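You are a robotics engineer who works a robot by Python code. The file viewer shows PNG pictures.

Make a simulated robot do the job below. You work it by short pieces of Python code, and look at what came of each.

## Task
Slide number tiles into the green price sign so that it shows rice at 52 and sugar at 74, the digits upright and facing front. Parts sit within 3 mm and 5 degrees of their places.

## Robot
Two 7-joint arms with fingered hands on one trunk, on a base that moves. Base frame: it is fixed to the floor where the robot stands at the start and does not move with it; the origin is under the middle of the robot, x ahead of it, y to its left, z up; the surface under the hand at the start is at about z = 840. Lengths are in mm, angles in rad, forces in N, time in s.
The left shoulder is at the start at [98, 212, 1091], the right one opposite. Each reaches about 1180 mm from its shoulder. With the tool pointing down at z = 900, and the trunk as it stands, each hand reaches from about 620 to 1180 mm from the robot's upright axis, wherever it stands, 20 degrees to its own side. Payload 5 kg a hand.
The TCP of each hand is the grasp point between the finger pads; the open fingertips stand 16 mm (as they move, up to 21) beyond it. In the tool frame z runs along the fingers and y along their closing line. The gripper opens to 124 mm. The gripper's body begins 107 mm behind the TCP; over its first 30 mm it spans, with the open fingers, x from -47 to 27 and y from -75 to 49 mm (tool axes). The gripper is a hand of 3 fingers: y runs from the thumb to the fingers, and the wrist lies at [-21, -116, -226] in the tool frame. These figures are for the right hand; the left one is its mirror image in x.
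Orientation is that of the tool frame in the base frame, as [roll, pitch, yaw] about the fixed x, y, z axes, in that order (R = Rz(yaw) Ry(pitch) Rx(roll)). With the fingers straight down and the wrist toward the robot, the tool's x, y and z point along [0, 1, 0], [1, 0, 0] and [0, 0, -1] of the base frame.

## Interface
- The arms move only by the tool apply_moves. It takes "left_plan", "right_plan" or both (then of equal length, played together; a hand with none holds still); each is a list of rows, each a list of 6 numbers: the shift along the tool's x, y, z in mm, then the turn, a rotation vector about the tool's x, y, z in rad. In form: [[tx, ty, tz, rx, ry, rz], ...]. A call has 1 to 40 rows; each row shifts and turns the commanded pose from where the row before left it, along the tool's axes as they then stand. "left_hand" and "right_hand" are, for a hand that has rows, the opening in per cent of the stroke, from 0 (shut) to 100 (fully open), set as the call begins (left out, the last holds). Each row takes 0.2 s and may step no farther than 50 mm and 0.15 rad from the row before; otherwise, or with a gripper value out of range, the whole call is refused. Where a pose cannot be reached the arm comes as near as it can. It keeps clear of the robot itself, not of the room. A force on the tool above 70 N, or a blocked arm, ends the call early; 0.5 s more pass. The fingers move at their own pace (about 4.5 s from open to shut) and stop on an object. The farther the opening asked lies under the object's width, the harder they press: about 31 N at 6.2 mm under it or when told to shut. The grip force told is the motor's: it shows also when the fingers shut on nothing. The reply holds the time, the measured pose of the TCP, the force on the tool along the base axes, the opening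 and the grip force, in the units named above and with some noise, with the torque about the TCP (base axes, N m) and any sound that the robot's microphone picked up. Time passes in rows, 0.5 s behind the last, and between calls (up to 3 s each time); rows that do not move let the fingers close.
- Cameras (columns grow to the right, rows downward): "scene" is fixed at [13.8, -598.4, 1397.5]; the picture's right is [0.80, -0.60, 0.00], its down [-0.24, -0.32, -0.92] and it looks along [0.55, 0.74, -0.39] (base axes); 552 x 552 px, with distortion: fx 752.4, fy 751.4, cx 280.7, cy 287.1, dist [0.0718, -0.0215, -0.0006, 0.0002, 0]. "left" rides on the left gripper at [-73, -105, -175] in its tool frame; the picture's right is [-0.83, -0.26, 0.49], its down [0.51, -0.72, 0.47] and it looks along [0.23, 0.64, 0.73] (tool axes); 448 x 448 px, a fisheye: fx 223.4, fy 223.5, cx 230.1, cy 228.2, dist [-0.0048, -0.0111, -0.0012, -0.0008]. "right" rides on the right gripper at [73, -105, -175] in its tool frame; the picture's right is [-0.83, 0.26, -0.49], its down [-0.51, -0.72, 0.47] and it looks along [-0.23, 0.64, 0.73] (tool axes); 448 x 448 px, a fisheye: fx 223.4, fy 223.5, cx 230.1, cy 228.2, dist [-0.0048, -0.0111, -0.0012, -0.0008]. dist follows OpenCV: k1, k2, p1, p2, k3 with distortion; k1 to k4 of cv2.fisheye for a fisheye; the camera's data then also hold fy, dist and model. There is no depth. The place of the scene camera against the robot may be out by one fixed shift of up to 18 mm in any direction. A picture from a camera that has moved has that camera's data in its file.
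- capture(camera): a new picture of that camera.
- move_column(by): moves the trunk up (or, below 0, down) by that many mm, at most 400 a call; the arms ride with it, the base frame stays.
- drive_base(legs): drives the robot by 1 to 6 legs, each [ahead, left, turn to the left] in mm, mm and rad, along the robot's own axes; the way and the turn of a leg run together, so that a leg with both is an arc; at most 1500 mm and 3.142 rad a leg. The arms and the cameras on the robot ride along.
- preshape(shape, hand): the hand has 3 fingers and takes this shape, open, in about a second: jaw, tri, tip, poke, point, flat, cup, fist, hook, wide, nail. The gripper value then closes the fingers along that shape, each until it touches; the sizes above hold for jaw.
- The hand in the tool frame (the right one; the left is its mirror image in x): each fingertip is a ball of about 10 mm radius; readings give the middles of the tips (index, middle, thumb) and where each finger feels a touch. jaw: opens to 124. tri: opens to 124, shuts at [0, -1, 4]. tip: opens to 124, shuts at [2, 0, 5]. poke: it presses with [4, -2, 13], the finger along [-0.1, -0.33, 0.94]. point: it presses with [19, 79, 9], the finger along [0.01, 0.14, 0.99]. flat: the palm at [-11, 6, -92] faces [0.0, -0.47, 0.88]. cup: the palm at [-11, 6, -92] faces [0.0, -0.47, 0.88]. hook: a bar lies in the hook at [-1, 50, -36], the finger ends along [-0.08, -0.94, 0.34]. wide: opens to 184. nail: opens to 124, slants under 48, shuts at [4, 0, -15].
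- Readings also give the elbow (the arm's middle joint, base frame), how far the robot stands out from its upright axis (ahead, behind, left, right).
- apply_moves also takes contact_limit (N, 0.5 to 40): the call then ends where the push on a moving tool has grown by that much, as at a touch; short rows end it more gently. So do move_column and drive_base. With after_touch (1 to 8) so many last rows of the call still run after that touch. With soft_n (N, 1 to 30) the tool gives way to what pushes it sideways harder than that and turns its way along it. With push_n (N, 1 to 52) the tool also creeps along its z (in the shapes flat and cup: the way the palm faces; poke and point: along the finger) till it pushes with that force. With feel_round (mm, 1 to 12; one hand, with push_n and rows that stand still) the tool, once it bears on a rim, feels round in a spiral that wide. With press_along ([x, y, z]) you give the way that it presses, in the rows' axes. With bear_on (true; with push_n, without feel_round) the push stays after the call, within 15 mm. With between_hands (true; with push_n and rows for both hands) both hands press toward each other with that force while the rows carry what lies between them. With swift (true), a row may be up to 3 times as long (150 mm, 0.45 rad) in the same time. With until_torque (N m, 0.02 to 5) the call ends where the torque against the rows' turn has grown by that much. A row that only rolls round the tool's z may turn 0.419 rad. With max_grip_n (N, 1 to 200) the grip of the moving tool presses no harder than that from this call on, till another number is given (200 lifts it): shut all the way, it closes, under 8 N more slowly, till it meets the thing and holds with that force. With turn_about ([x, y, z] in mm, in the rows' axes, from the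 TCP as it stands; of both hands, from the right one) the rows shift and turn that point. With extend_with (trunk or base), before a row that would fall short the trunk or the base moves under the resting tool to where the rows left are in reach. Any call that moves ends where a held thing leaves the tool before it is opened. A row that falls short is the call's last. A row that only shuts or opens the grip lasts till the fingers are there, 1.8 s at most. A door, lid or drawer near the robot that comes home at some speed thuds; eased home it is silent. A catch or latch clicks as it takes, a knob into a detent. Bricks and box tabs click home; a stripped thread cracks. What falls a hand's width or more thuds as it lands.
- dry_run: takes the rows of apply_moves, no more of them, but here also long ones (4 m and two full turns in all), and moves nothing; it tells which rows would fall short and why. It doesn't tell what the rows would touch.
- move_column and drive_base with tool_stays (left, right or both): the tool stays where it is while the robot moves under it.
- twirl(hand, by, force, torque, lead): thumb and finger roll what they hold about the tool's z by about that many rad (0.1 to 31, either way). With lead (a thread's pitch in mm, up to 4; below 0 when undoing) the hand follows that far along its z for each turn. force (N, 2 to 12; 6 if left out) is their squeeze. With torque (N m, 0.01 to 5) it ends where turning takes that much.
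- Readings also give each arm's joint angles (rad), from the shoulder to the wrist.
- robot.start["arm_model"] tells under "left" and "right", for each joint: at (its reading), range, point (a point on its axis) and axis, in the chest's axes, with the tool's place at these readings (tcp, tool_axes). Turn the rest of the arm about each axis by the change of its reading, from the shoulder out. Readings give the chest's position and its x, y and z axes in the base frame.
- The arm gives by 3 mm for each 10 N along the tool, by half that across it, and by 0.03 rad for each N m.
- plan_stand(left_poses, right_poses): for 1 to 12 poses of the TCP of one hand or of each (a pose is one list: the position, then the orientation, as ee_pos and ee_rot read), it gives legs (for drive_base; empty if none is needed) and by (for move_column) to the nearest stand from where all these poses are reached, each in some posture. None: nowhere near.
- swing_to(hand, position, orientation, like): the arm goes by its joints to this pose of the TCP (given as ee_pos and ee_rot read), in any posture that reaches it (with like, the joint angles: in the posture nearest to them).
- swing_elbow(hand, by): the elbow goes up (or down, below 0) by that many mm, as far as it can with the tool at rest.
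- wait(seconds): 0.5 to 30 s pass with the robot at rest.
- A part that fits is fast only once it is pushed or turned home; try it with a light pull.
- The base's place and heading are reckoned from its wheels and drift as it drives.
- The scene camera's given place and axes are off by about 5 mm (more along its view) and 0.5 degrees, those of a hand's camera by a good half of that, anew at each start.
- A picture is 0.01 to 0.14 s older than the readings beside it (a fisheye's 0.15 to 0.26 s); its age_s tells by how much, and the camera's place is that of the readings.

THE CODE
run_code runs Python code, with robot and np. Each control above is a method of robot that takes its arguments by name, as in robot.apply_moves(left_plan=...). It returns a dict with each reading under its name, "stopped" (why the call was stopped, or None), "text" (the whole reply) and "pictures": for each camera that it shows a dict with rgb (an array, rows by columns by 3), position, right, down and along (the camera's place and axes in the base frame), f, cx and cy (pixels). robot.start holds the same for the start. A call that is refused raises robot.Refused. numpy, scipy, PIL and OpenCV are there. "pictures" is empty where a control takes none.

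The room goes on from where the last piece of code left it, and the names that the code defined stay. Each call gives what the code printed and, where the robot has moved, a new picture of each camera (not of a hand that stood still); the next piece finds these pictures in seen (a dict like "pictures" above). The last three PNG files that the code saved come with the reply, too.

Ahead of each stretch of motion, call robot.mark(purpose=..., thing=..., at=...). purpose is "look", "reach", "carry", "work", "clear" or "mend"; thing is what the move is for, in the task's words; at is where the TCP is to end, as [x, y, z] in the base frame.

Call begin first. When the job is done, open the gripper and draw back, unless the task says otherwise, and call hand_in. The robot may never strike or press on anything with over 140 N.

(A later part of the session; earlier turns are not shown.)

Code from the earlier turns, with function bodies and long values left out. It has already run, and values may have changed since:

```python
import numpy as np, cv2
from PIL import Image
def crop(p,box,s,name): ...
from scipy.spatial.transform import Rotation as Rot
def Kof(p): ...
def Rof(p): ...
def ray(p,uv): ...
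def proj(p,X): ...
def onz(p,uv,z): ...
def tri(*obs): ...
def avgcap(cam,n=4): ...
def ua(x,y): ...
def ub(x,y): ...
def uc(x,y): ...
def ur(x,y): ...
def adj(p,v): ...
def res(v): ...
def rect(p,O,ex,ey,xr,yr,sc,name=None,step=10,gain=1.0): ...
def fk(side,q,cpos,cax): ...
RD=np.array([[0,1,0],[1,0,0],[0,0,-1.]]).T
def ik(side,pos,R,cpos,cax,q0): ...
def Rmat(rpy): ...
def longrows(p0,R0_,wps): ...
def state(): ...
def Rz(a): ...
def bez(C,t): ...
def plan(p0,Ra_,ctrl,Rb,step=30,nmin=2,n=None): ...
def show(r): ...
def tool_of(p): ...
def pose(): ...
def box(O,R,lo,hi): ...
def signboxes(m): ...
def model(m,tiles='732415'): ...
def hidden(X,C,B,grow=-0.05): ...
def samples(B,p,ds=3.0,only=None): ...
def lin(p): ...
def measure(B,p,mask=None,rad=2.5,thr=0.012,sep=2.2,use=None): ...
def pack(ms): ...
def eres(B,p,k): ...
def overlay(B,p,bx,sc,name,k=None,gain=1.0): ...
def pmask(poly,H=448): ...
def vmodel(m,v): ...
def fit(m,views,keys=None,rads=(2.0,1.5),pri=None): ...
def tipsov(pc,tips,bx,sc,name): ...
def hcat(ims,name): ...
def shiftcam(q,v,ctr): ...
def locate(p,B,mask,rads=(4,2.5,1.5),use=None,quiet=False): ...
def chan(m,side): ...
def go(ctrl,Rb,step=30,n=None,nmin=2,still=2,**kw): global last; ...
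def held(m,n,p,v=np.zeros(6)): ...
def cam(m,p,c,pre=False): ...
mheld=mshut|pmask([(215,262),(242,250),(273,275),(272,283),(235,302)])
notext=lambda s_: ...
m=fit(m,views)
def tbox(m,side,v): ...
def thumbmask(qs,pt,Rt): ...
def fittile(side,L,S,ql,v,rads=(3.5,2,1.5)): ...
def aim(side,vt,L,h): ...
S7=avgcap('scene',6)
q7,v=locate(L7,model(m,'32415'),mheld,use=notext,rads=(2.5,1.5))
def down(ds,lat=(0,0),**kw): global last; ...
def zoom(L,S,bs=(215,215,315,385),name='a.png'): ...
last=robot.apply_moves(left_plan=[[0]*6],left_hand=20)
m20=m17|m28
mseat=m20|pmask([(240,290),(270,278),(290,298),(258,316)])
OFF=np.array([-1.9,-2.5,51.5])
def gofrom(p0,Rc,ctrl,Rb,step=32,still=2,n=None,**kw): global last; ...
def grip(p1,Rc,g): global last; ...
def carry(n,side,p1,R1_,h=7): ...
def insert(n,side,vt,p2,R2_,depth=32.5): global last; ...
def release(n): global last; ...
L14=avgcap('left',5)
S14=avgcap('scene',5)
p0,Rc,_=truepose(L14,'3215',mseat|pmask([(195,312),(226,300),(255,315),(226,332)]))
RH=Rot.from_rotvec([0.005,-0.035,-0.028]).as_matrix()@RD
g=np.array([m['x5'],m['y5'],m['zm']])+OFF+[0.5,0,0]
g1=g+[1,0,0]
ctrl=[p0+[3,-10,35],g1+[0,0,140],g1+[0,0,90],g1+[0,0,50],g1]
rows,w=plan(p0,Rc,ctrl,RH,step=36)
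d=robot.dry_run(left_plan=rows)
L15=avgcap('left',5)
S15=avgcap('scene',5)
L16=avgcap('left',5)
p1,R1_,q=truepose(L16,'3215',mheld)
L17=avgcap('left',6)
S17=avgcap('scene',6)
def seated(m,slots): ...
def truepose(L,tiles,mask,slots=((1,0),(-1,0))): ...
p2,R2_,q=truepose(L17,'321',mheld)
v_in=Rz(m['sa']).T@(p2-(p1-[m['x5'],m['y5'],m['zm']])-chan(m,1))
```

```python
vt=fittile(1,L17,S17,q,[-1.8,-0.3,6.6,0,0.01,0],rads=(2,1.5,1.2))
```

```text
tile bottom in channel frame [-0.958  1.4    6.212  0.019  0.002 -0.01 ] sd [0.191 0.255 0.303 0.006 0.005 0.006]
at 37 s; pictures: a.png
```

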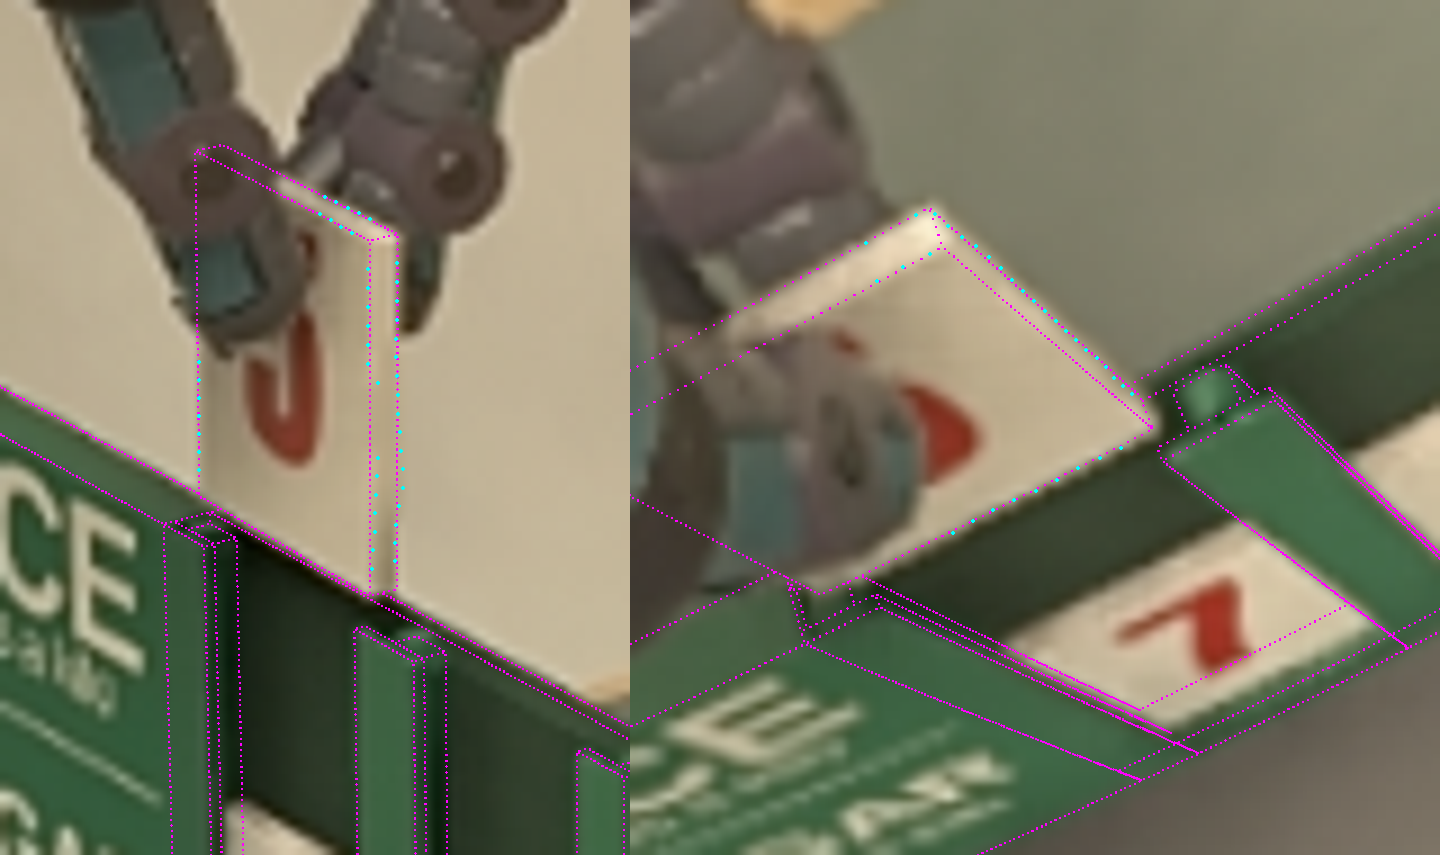

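```python
v2=vt.copy(); v2[1]=1.0
insert('5',1,v2,p2,R2_,depth=33)
L18=avgcap('left',4); S18=avgcap('scene',4); zoom(L18,S18)
```

```text
clock: 38.6
left_ee_pos: [583.7, 227.3, 1028.6]
left_ee_rot: [3.101, 0.009, 1.539]
left_force: [-0.2, -0.2, -0.2]
left_ft_torque: [0.02, -0.01, -0.01]
left_gripper_width: 0.0
left_gripper_force: 12.2
left_shape: jaw
left_fingertips: [[-7.7, 7.5, 5.3], [16.1, 8.5, 4.3], [-0.1, -13.1, 2.8]]
left_touch: [[-8.0, 0.5, 5.5], [16.5, 0.0, 4.2], [-0.4, -4.7, 4.3]]
left_joint angles: [2.093, 1.005, -1.077, 2.073, 1.143, -1.566, 0.946]
left_elbow: [237.5, 598.4, 1081.6]
left joints allow a turn about the tool's z of: [3.665, -2.269]
robot x, y, heading: [-142.7, -1.9, -0.007]
chest position: [-63.0, 0.6, 1104.3]
stopped in row 5 (left hand): the force on the tool changed by as much as was asked; the commanded pose now lies on the row's line, as far along as the tool got
at 39 s; pictures: scene, left, a.png
```

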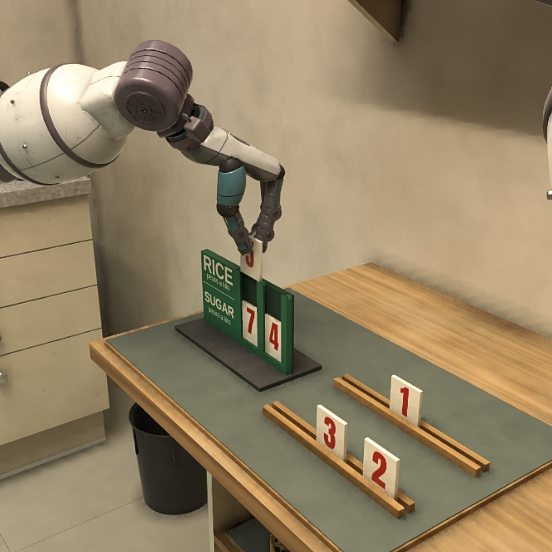

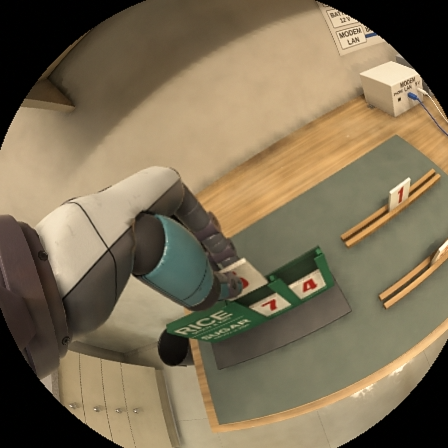

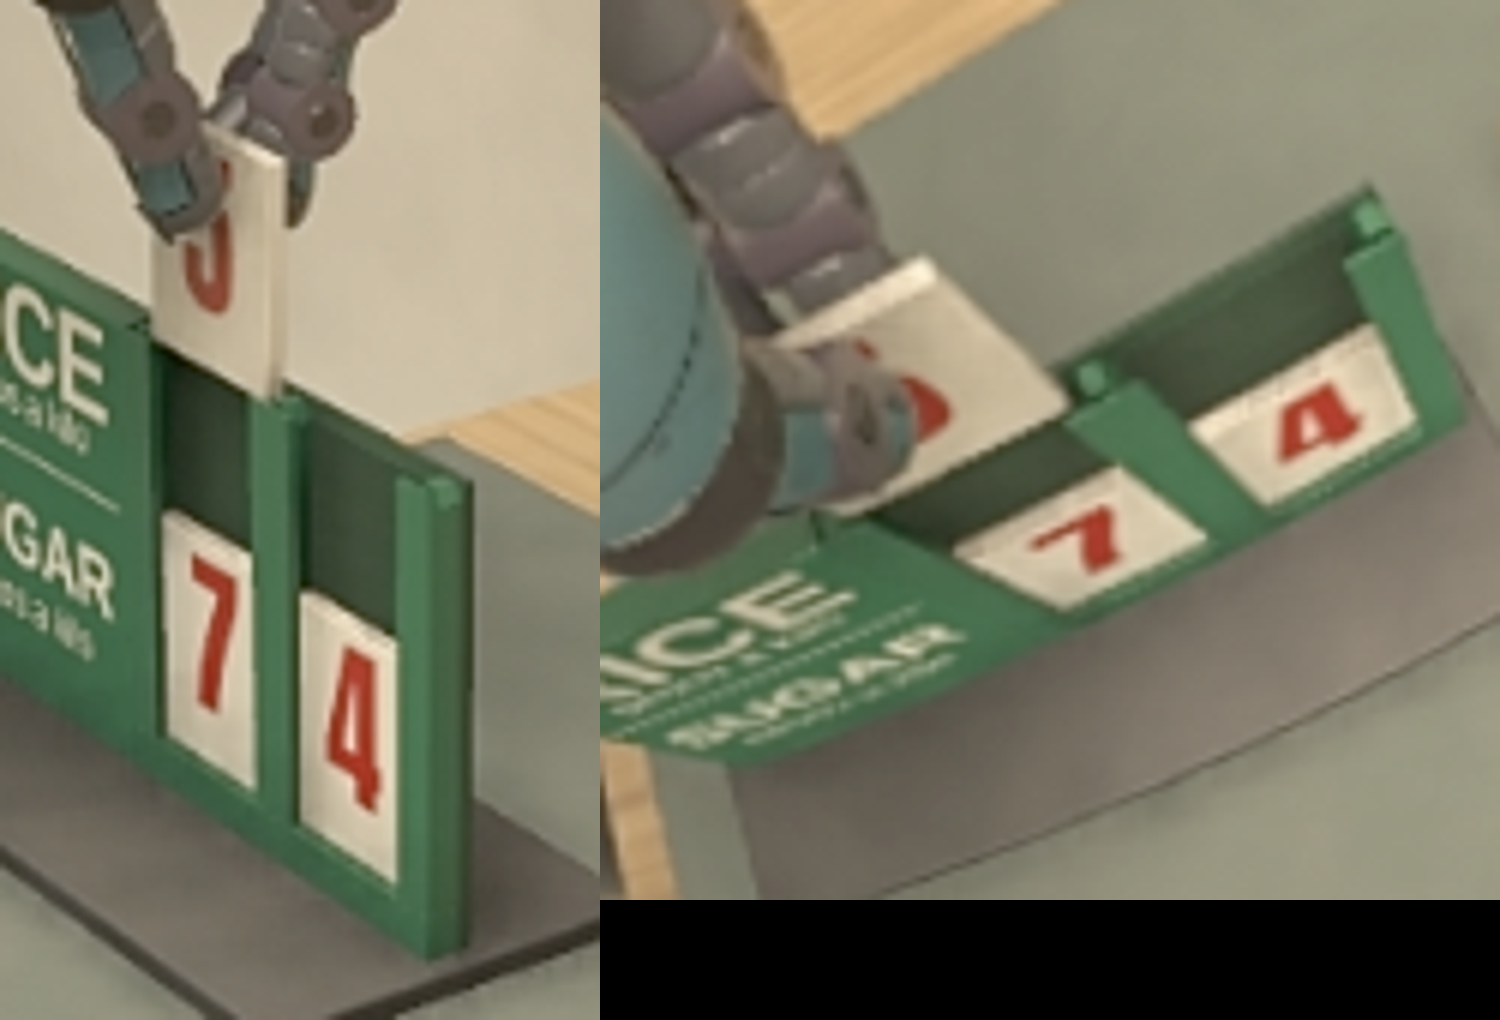

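```python
L18=avgcap('left',8); S18=avgcap('scene',8)
p3,R3_,q18=truepose(L18,'321',mheld)
vt=fittile(1,L18,S18,q18,[-0.5,0.3,-0.5,0,0.0,0],rads=(2,1.5,1.2))
Rs_=Rz(m['sa']); c0=chan(m,1)
ims=[rect(qq,c0,-Rs_[:,1],Rs_[:,0],(-42,42),(-12,14),14,None,step=5,gain=1.5) for qq in (q7,q18)]
o=Image.new('RGB',(ims[0].width,ims[0].height*2)); o.paste(ims[0],(0,0)); o.paste(ims[1],(0,ims[0].height)); o.save('b.png')
hcat([tipsov(S_,[],(232,250,272,290),16,None) for S_ in (S7,S18)],'c.png')
```

```text
hand err [-0.154  0.763 -1.495  0.005 -0.004  0.001] n 528 med 0.09 true [ 582.795  228.345 1028.068] [-0.006 -0.044 -0.026]
tile bottom in channel frame [ 1.2    1.908 -1.838  0.013  0.012  0.008] sd [0.248 0.294 0.248 0.007 0.007 0.008]
at 39 s; pictures: a.png, b.png, c.png
```

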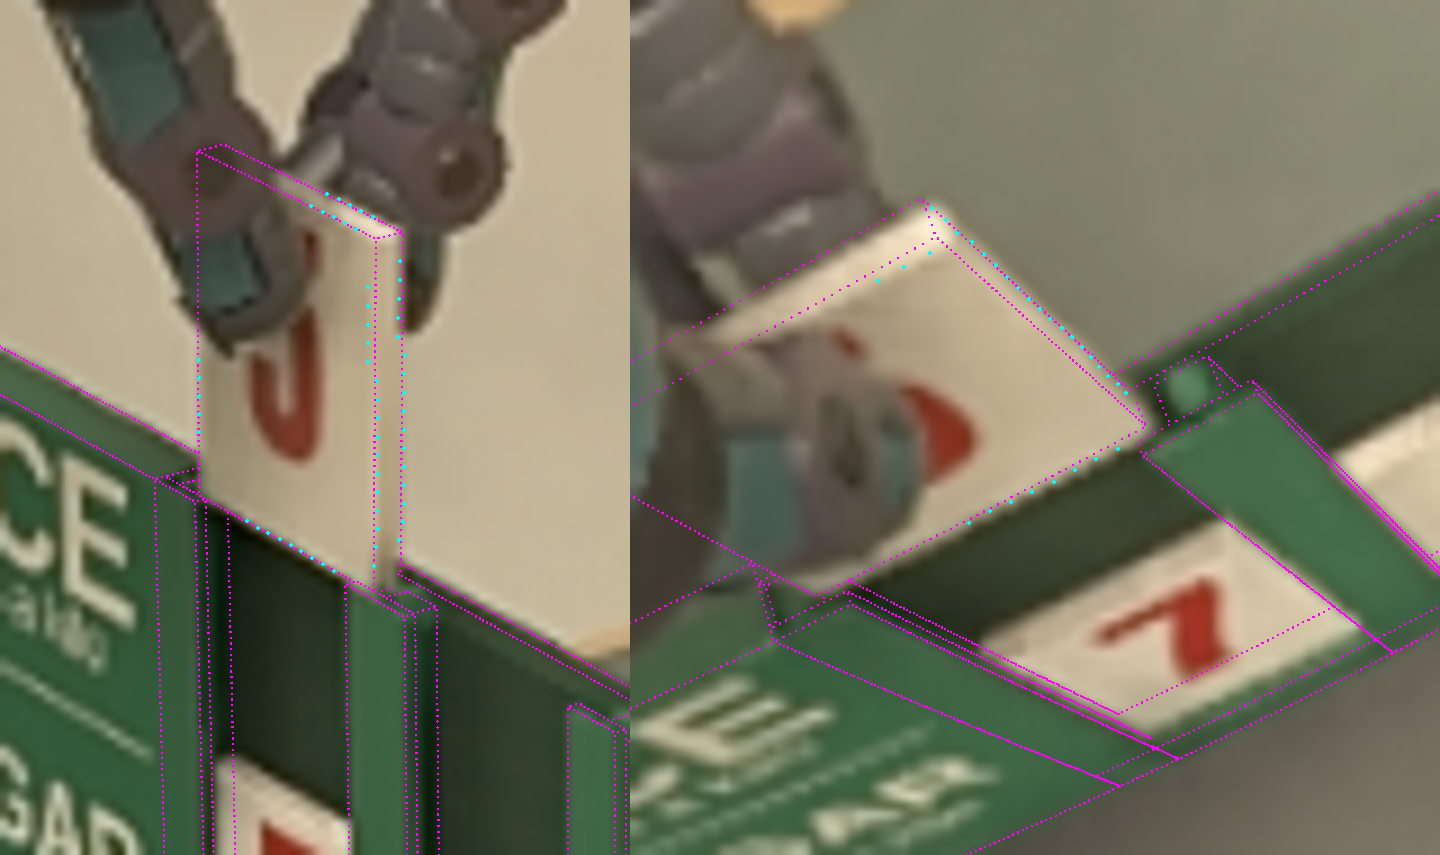

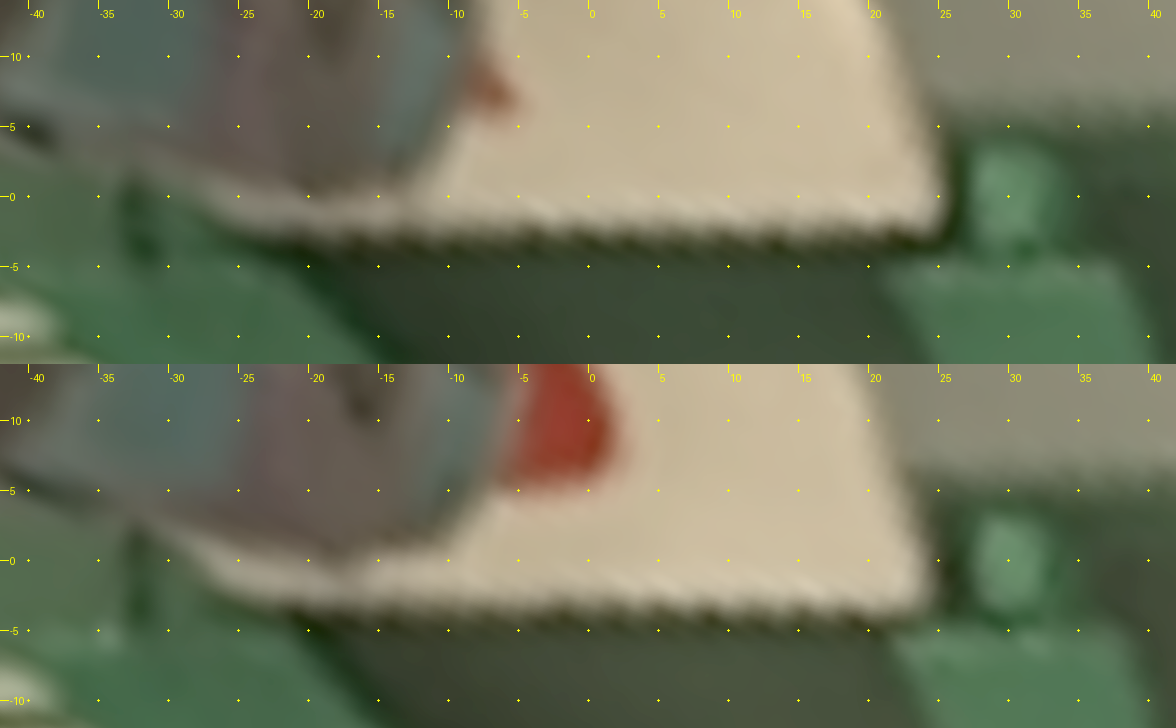

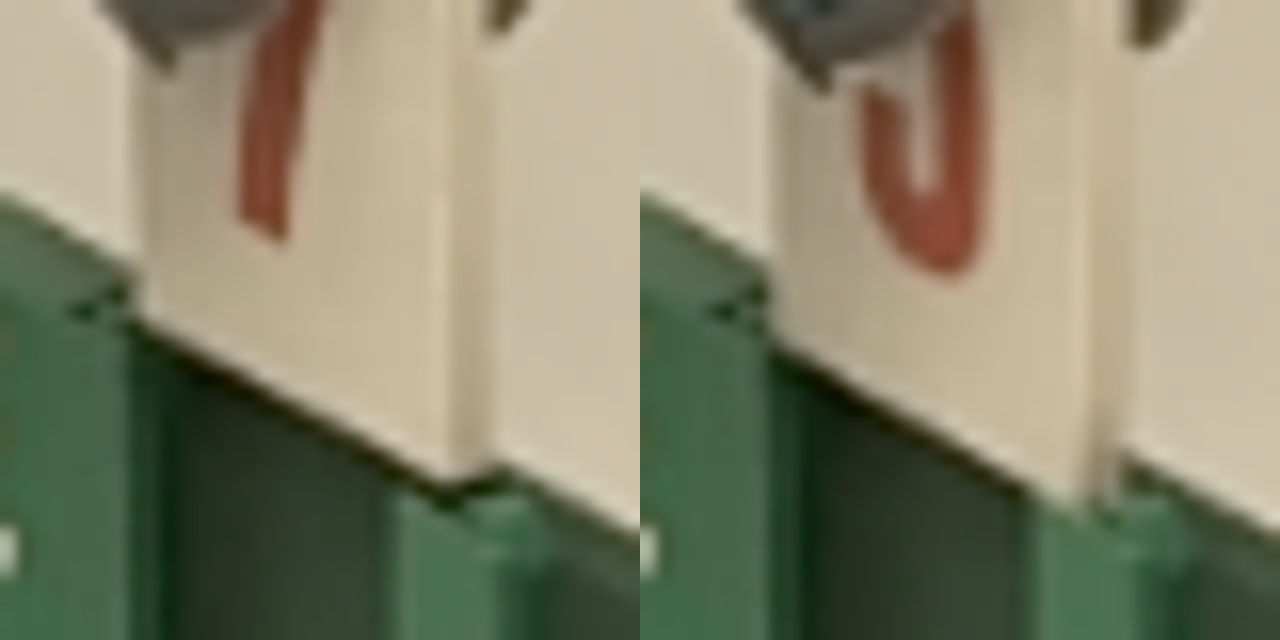

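```python
robot.mark(purpose='work',thing='number tile 5',at=[float(x) for x in p3+[-0.9,-1.8,-31]])
down([0,2,3,4,5,5,6,6],lat=(-0.9,-1.8),contact_limit=3.5)
L19=avgcap('left',4); S19=avgcap('scene',4); zoom(L19,S19)
```

```text
clock: 40.8
left_ee_pos: [583.6, 224.9, 997.9]
left_ee_rot: [3.101, 0.007, 1.541]
left_force: [0.8, -0.3, -0.2]
left_mean force: [1.05, 0.63, 0.24]
left_ft_torque: [0.04, -0.03, 0.0]
left_gripper_width: 0.0
left_gripper_force: 12.3
left_shape: jaw
left_fingertips: [[-8.9, 7.0, 5.7], [16.1, 8.5, 4.3], [0.2, -13.5, 4.3]]
left_touch: [[-9.6, 0.0, 5.4], [16.3, -0.1, 5.3], [-0.2, -4.6, 4.5]]
left_joint angles: [2.044, 1.018, -1.087, 2.098, 1.101, -1.532, 0.963]
left_elbow: [234.1, 603.0, 1065.2]
left joints allow a turn about the tool's z of: [3.84, -2.094]
robot x, y, heading: [-142.7, -1.9, -0.007]
chest position: [-63.1, 0.4, 1104.4]
pose [580.945 226.178 999.847]
at 41 s; pictures: scene, left, a.png
```

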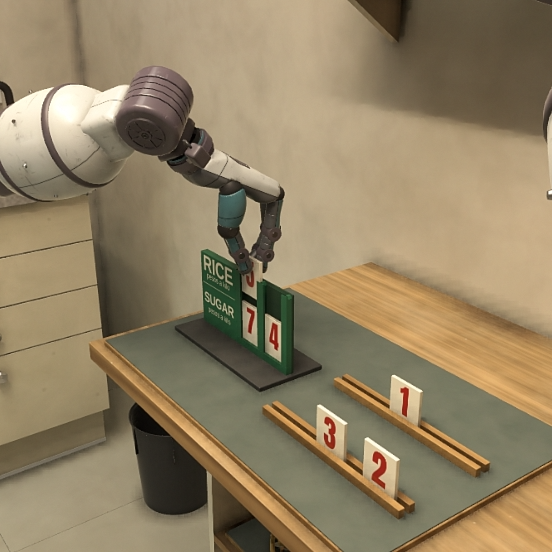

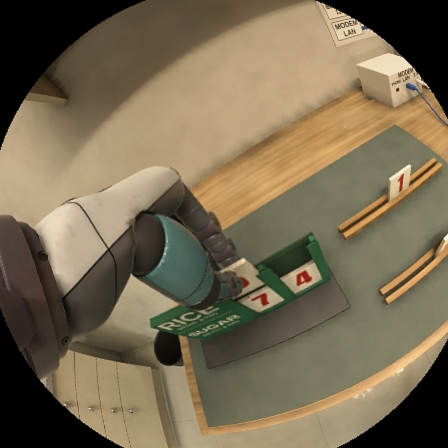

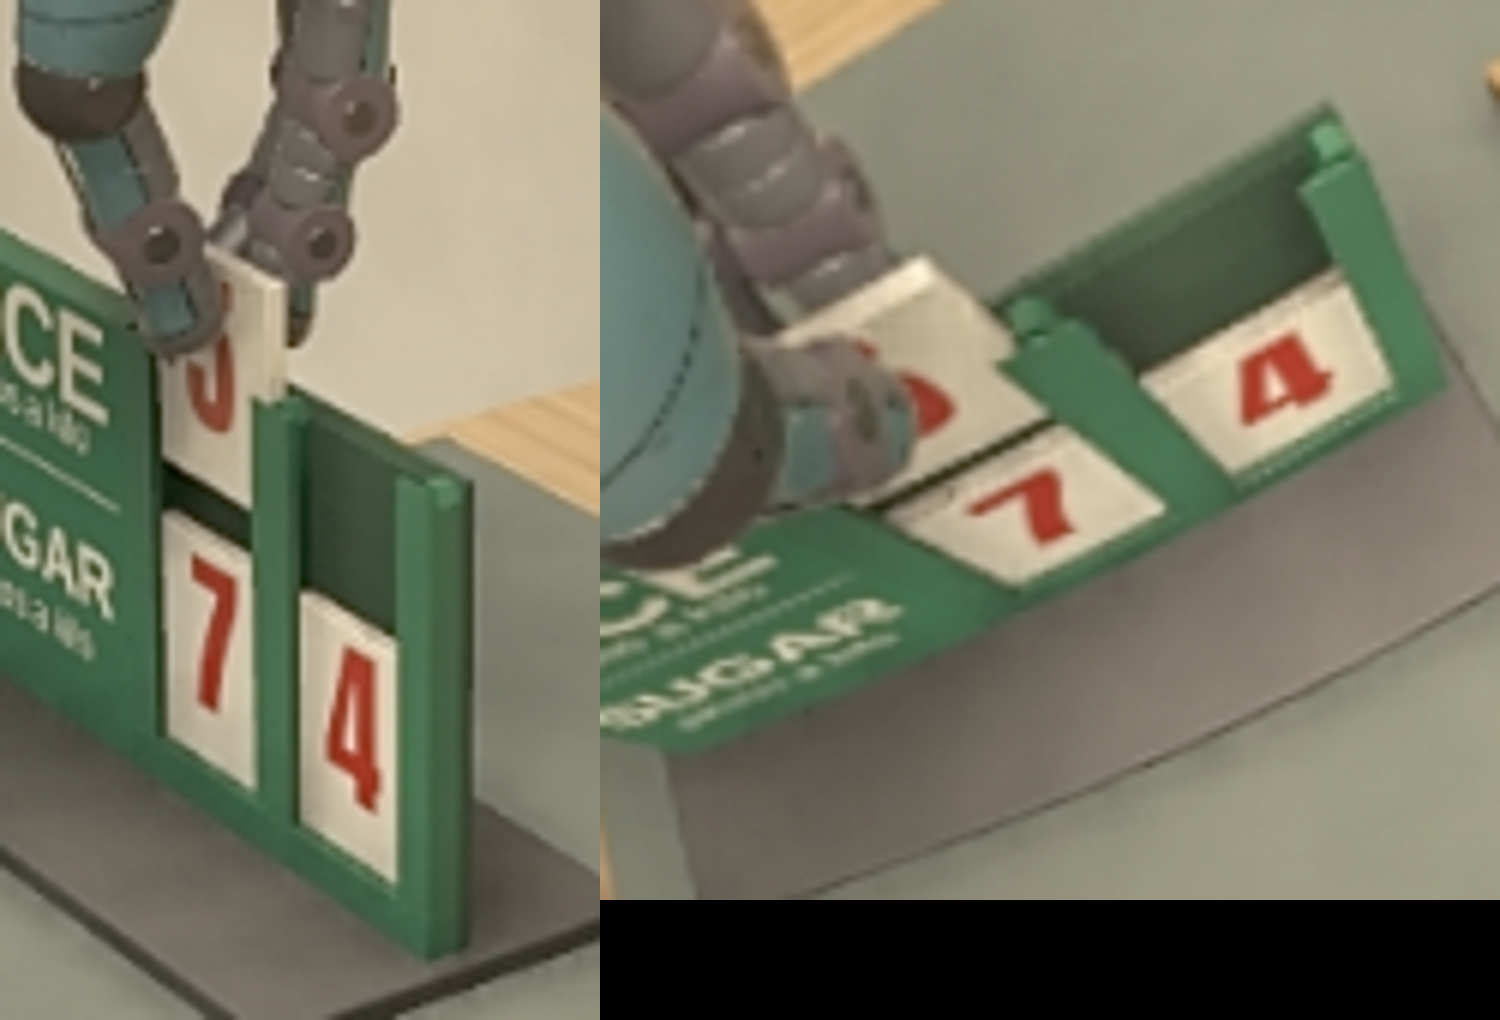

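```python
release('5')
L20=avgcap('left',5); S20=avgcap('scene',5); zoom(L20,S20)
sl3=((1,0),(-1,0),(1,1))
p0,Rc,_=truepose(L20,'321',m20,sl3)
RH=Rot.from_rotvec([0.003,-0.037,-0.026]).as_matrix()@RD
g=np.array([m['x2'],m['y2'],m['zm']])+OFF+[0.8,0,0]
ctrl=[p0+[0,0,35],p0+[0,-25,45],g+[0,0,140],g+[0,0,90],g+[0,0,50],g]
rows,w=plan(p0,Rc,ctrl,RH,step=38); print(w.round()); d=robot.dry_run(left_plan=rows); print(d['text'])
```

```text
clock: 42.3
left_ee_pos: [583.4, 225.0, 998.0]
left_ee_rot: [3.101, 0.007, 1.539]
left_force: [1.3, 0.3, -0.2]
left_mean force: [-0.03, -0.07, 0.0]
left_ft_torque: [-0.02, 0.0, 0.0]
left_gripper_width: 22.6
left_gripper_force: 0.0
left_shape: jaw
left_fingertips: [[-8.0, 22.4, 5.6], [16.0, 21.7, 4.9], [0.0, -23.5, 3.8]]
left_joint angles: [2.044, 1.018, -1.086, 2.098, 1.103, -1.532, 0.963]
left_elbow: [234.1, 603.0, 1065.2]
left joints allow a turn about the tool's z of: [3.84, -2.094]
robot x, y, heading: [-142.7, -1.9, -0.007]
chest position: [-63.1, 0.5, 1104.4]
hand err [ 0.848  0.998 -1.762  0.002 -0.003  0.003] n 611 med 0.11 true [581.631 227.203 998.214] [-0.007 -0.042 -0.026]
[[ 582.  226. 1007.]
 [ 580.  216. 1018.]
 [ 576.  197. 1024.]
 [ 571.  172. 1028.]
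 [ 565.  143. 1030.]
 [ 558.  111. 1030.]
 [ 550.   77. 1029.]
 [ 542.   42. 1026.]
 [ 534.    7. 1021.]
 [ 527.  -28. 1014.]
 [ 519.  -60. 1004.]
 [ 512.  -88.  989.]
 [ 508. -110.  970.]
 [ 505. -120.  946.]
 [ 505. -122.  926.]
 [ 505. -122.  910.]
 [ 505. -122.  902.]]
every row is in reach
left fingertips at the last pose, as now bent (base frame): [[526.0, -132.0, 897.0], [527.0, -108.0, 897.0], [481.0, -123.0, 897.0]]
at 42 s; pictures: scene, left, a.png
```

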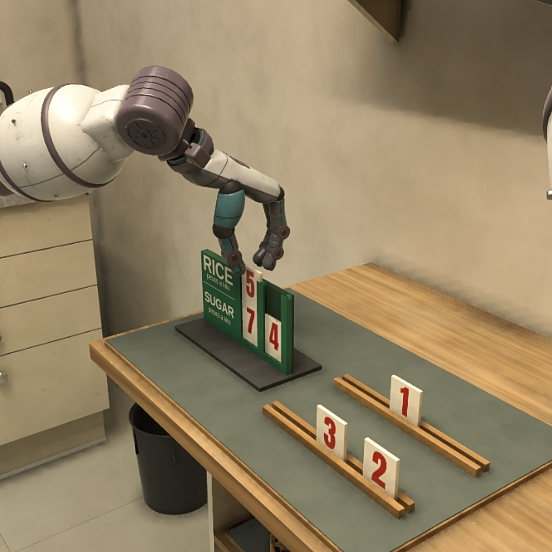

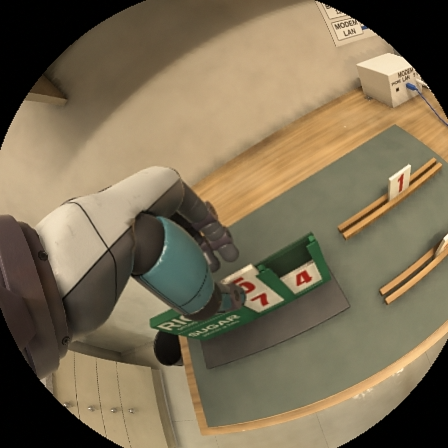

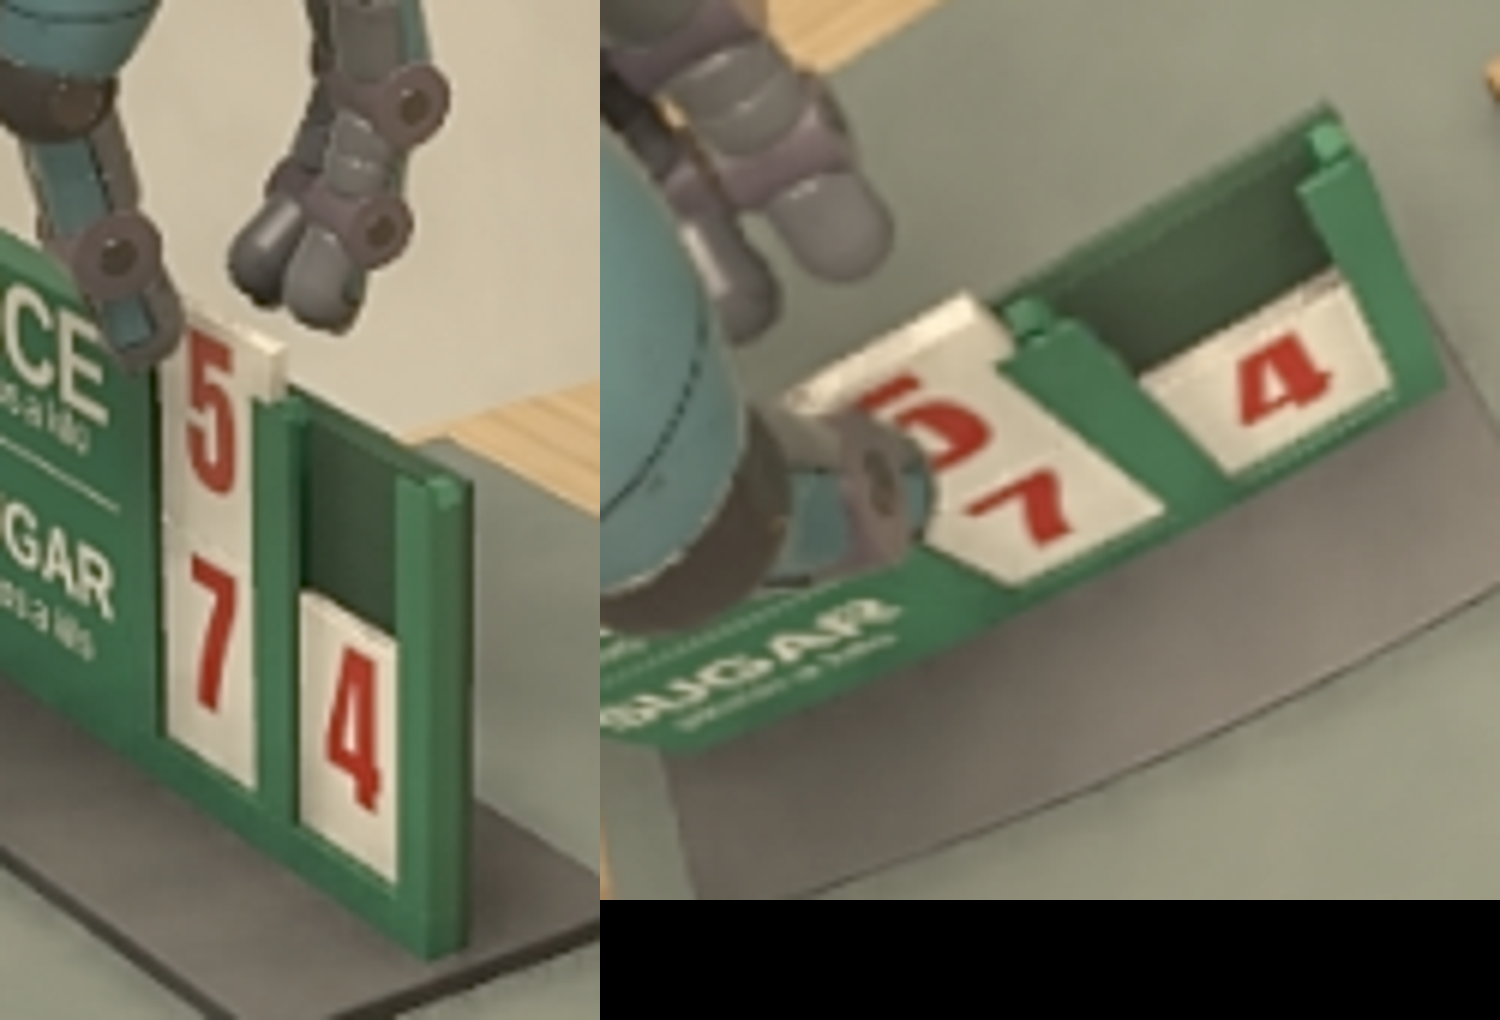

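```python
robot.mark(purpose='reach',thing='number tile 2',at=[float(x) for x in g])
gofrom(p0,Rc,ctrl,RH,step=38)
L21=avgcap('left',5); S21=avgcap('scene',5)
p1,R1_,q=truepose(L21,'321',m20,sl3); print('goal',g)
hcat([tipsov(S21,[],(330,375,430,515),6,None),overlay(model(m,'321'),q,(90,180,310,400),4,None)],'a.png')
```

```text
clock: 46.3
left_ee_pos: [504.8, -125.0, 901.4]
left_ee_rot: [3.104, 0.0, 1.545]
left_force: [-1.1, -1.5, -0.7]
left_mean force: [0.14, -0.27, -0.02]
left_ft_torque: [-0.01, 0.01, 0.01]
left_gripper_width: 23.2
left_gripper_force: 0.0
left_shape: jaw
left_fingertips: [[-8.0, 22.4, 5.6], [16.0, 21.7, 4.9], [0.0, -23.5, 3.8]]
left_joint angles: [2.166, 0.346, -1.473, 2.075, 0.902, -1.726, 1.618]
left_elbow: [417.2, 341.6, 1079.9]
left joints allow a turn about the tool's z of: [4.363, -1.92]
robot x, y, heading: [-142.7, -1.9, -0.007]
chest position: [-63.2, 1.4, 1104.9]
hand err [-0.069 -0.28  -0.572  0.001  0.     0.001] n 266 med 0.1 true [ 503.938 -124.383  901.846] [-0.002 -0.037 -0.023]
goal [ 504.643 -121.897  901.559]
at 46 s; pictures: scene, left, a.png
```

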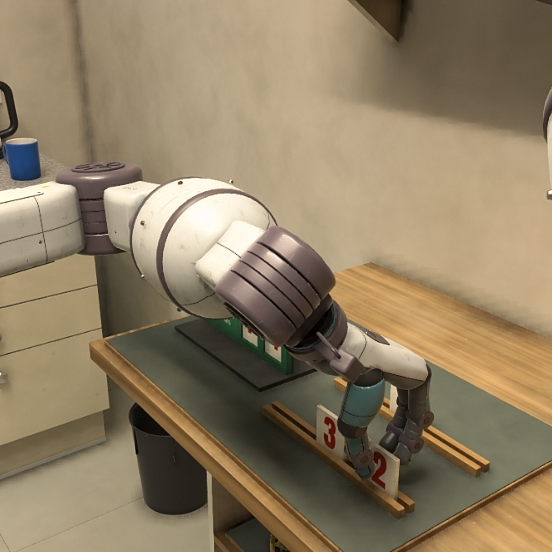

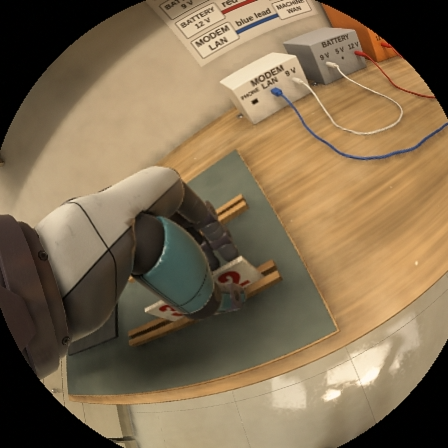

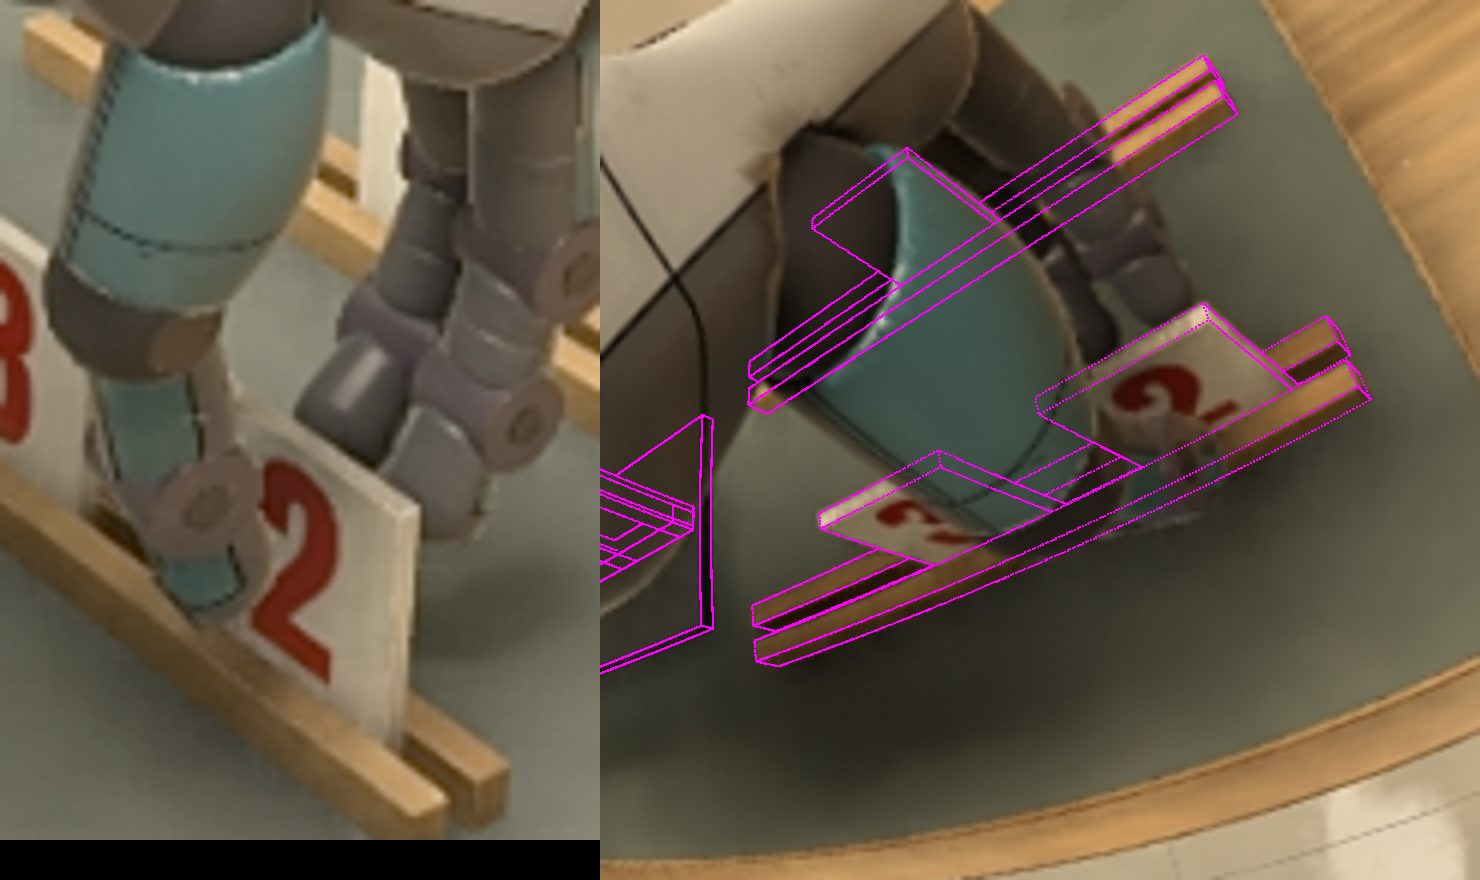

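```python
grip(p1,R1_,g)
assert len(last.get('left_touch',[]))==3
L22=avgcap('left',5)
p1,R1_,q=truepose(L22,'321',mheld,sl3)
carry('2',-1,p1,R1_)
L23=avgcap('left',8); S23=avgcap('scene',8)
p2,R2_,q=truepose(L23,'31',mheld,sl3)
T=np.array(last['left_touch']); yc=(T[:2,1].mean()+T[2,1])/2
v_in=Rz(m['sa']).T@(p2-(p1-[m['x2'],m['y2'],m['zm']])-chan(m,-1)); print(v_in,yc)
v_in[0]=p2[0]+2.4+yc-chan(m,-1)[0]; print(v_in)
vt=fittile(-1,L23,S23,q,np.r_[v_in,0,0,0],rads=(2.5,1.5,1.2))
```

```text
clock: 47.7
left_ee_pos: [506.3, -123.1, 900.9]
left_ee_rot: [3.104, 0.0, 1.545]
left_force: [0.5, 0.1, -0.4]
left_mean force: [0.04, -0.25, 0.2]
left_ft_torque: [-0.02, -0.02, 0.04]
left_gripper_width: 2.7
left_gripper_force: 12.1
left_shape: jaw
left_fingertips: [[-8.5, 6.5, 5.0], [14.8, 8.4, 3.9], [-0.3, -13.2, 3.3]]
left_touch: [[-8.1, 0.0, 4.8], [14.8, -0.5, 3.8], [0.1, -5.4, 3.6]]
left_joint angles: [2.164, 0.351, -1.471, 2.079, 0.902, -1.724, 1.616]
left_elbow: [417.6, 341.1, 1079.7]
left joints allow a turn about the tool's z of: [4.363, -1.92]
robot x, y, heading: [-142.7, -1.9, -0.007]
chest position: [-62.9, 1.4, 1104.8]
hand err [ 0.159  1.091  0.208  0.003 -0.002  0.003] n 306 med 0.12 true [ 503.971 -122.487  902.191] [-0.001 -0.038 -0.024]
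[[ 504. -122.  910.]
 [ 504. -122.  922.]
 [ 504. -122.  940.]
 [ 505. -119.  961.]
 [ 507. -112.  985.]
 [ 510.  -97. 1008.]
 [ 516.  -75. 1027.]
 [ 523.  -49. 1041.]
 [ 530.  -19. 1050.]
 [ 538.   11. 1056.]
 [ 545.   40. 1060.]
 [ 552.   69. 1061.]
 [ 559.   96. 1061.]
 [ 565.  120. 1059.]
 [ 570.  140. 1055.]
 [ 575.  156. 1050.]
 [ 577.  167. 1043.]
 [ 578.  169. 1036.]]
clock: 51.8
left_ee_pos: [579.5, 168.5, 1035.4]
left_ee_rot: [3.104, 0.0, 1.545]
left_force: [-0.3, 0.1, 0.3]
left_mean force: [0.46, 0.18, -0.13]
left_ft_torque: [0.0, -0.01, 0.02]
left_gripper_width: 0.0
left_gripper_force: 12.5
left_shape: jaw
left_fingertips: [[-8.5, 6.5, 5.0], [14.8, 8.4, 3.9], [-0.3, -13.2, 3.3]]
left_touch: [[-8.1, 0.2, 4.6], [16.1, 0.0, 3.4], [0.3, -5.6, 3.7]]
left_joint angles: [2.238, 0.918, -1.236, 2.077, 1.157, -1.571, 1.073]
left_elbow: [272.9, 567.6, 1113.9]
left joints allow a turn about the tool's z of: [3.84, -2.094]
robot x, y, heading: [-142.7, -2.0, -0.007]
chest position: [-62.3, 0.2, 1103.1]
hand err [-0.006  1.947 -1.64   0.002 -0.002  0.003] n 491 med 0.09 true [ 579.837  170.292 1035.539] [ 0.    -0.038 -0.023]
[1.353 1.162 6.289] -2.75
[-0.75   1.162  6.289]
tile bottom in channel frame [-0.704  1.688  6.582  0.007  0.008 -0.029] sd [0.202 0.257 0.33  0.007 0.006 0.007]
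at 52 s; pictures: scene, left, a.png
```

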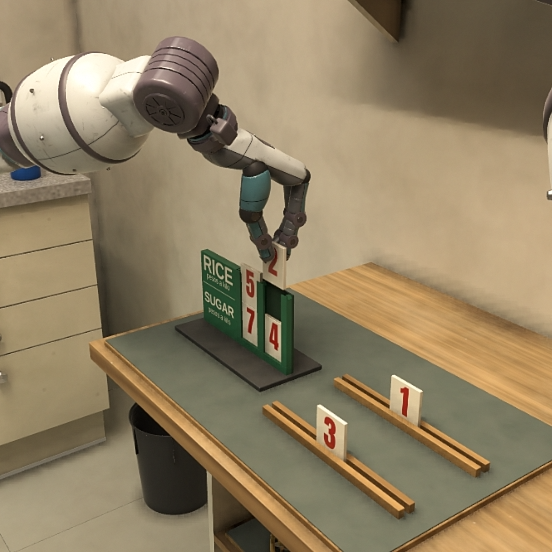

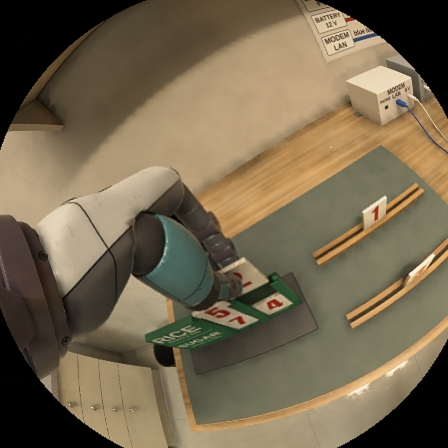

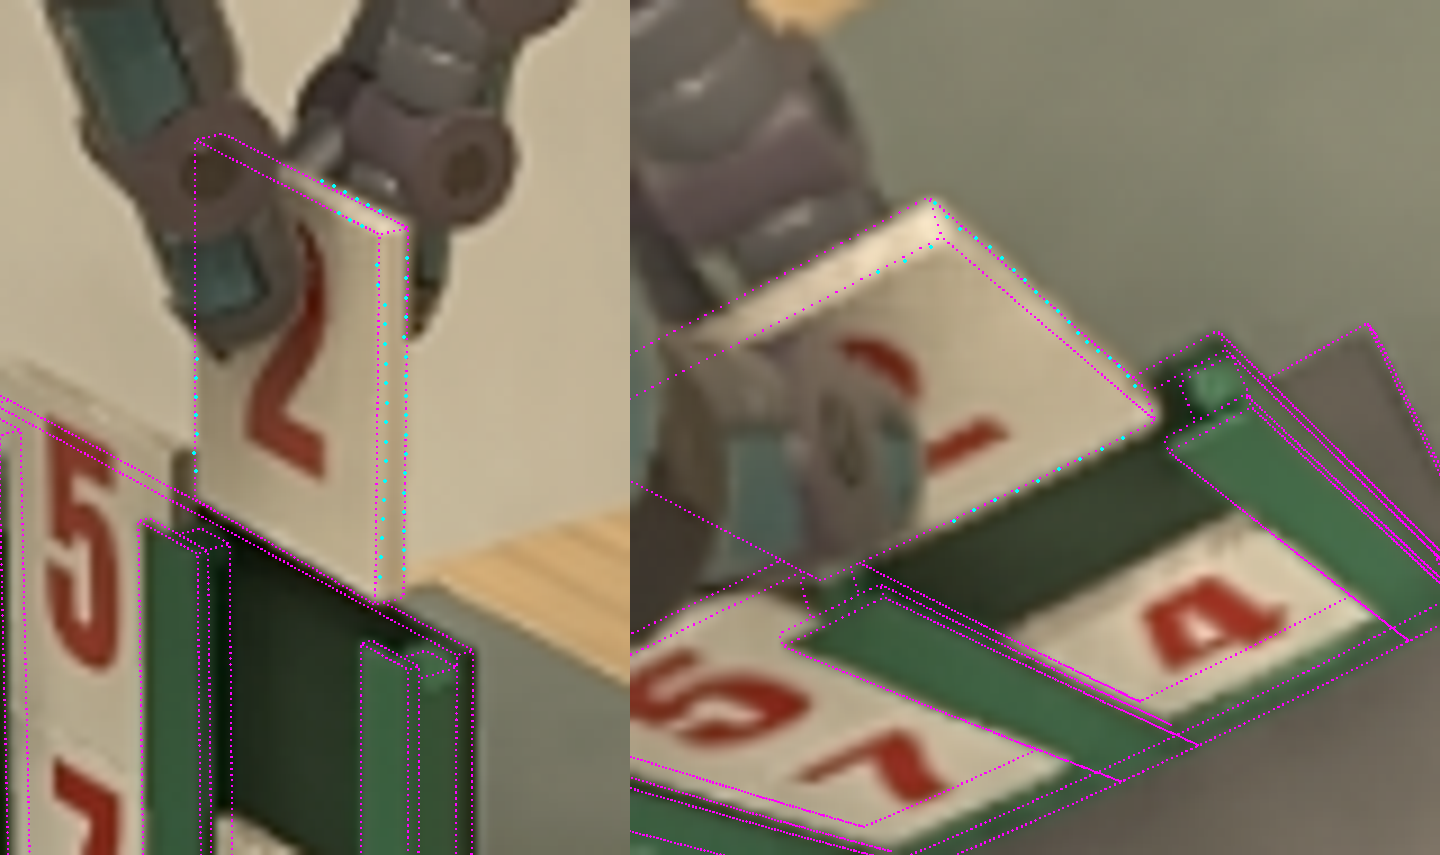

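```python
Rs_=Rz(m['sa']); b=chan(m,-1)+Rs_@(vt[:3]+[0.2,0.4,0])
dR=Rs_@Rot.from_rotvec(-vt[3:]*[.5,.8,.9]).as_matrix()@Rs_.T
top=chan(m,-1)+dR@(p2-b); Rn=dR@R2_
wps=[(top+[0,0,h],Rn) for h in [5,3,1,-2,-6]+list(np.linspace(-6,-32.5,7)[1:])]
robot.mark(purpose='work',thing='number tile 2',at=[float(x) for x in wps[-1][0]])
last=robot.apply_moves(left_plan=longrows(p2,R2_,wps)+[[0]*6]*2,contact_limit=3.5); show(last)
L24=avgcap('left',4); S24=avgcap('scene',4); zoom(L24,S24)
```

```text
clock: 54.6
left_ee_pos: [580.5, 167.2, 998.1]
left_ee_rot: [3.096, 0.007, 1.57]
left_force: [1.1, 1.2, 0.4]
left_mean force: [2.03, 0.16, 0.58]
left_ft_torque: [0.03, -0.02, -0.02]
left_gripper_width: 0.0
left_gripper_force: 11.5
left_shape: jaw
left_fingertips: [[-8.5, 6.5, 5.0], [14.6, 8.0, 5.1], [-0.3, -13.2, 3.3]]
left_touch: [[-7.7, -1.0, 5.3], [15.8, 0.7, 5.2], [0.4, -4.3, 2.6]]
left_joint angles: [2.18, 0.929, -1.253, 2.112, 1.087, -1.546, 1.124]
left_elbow: [268.0, 571.5, 1096.2]
left joints allow a turn about the tool's z of: [3.84, -2.094]
robot x, y, heading: [-142.7, -2.0, -0.007]
chest position: [-62.1, 0.2, 1103.1]
at 55 s; pictures: scene, left, a.png
```

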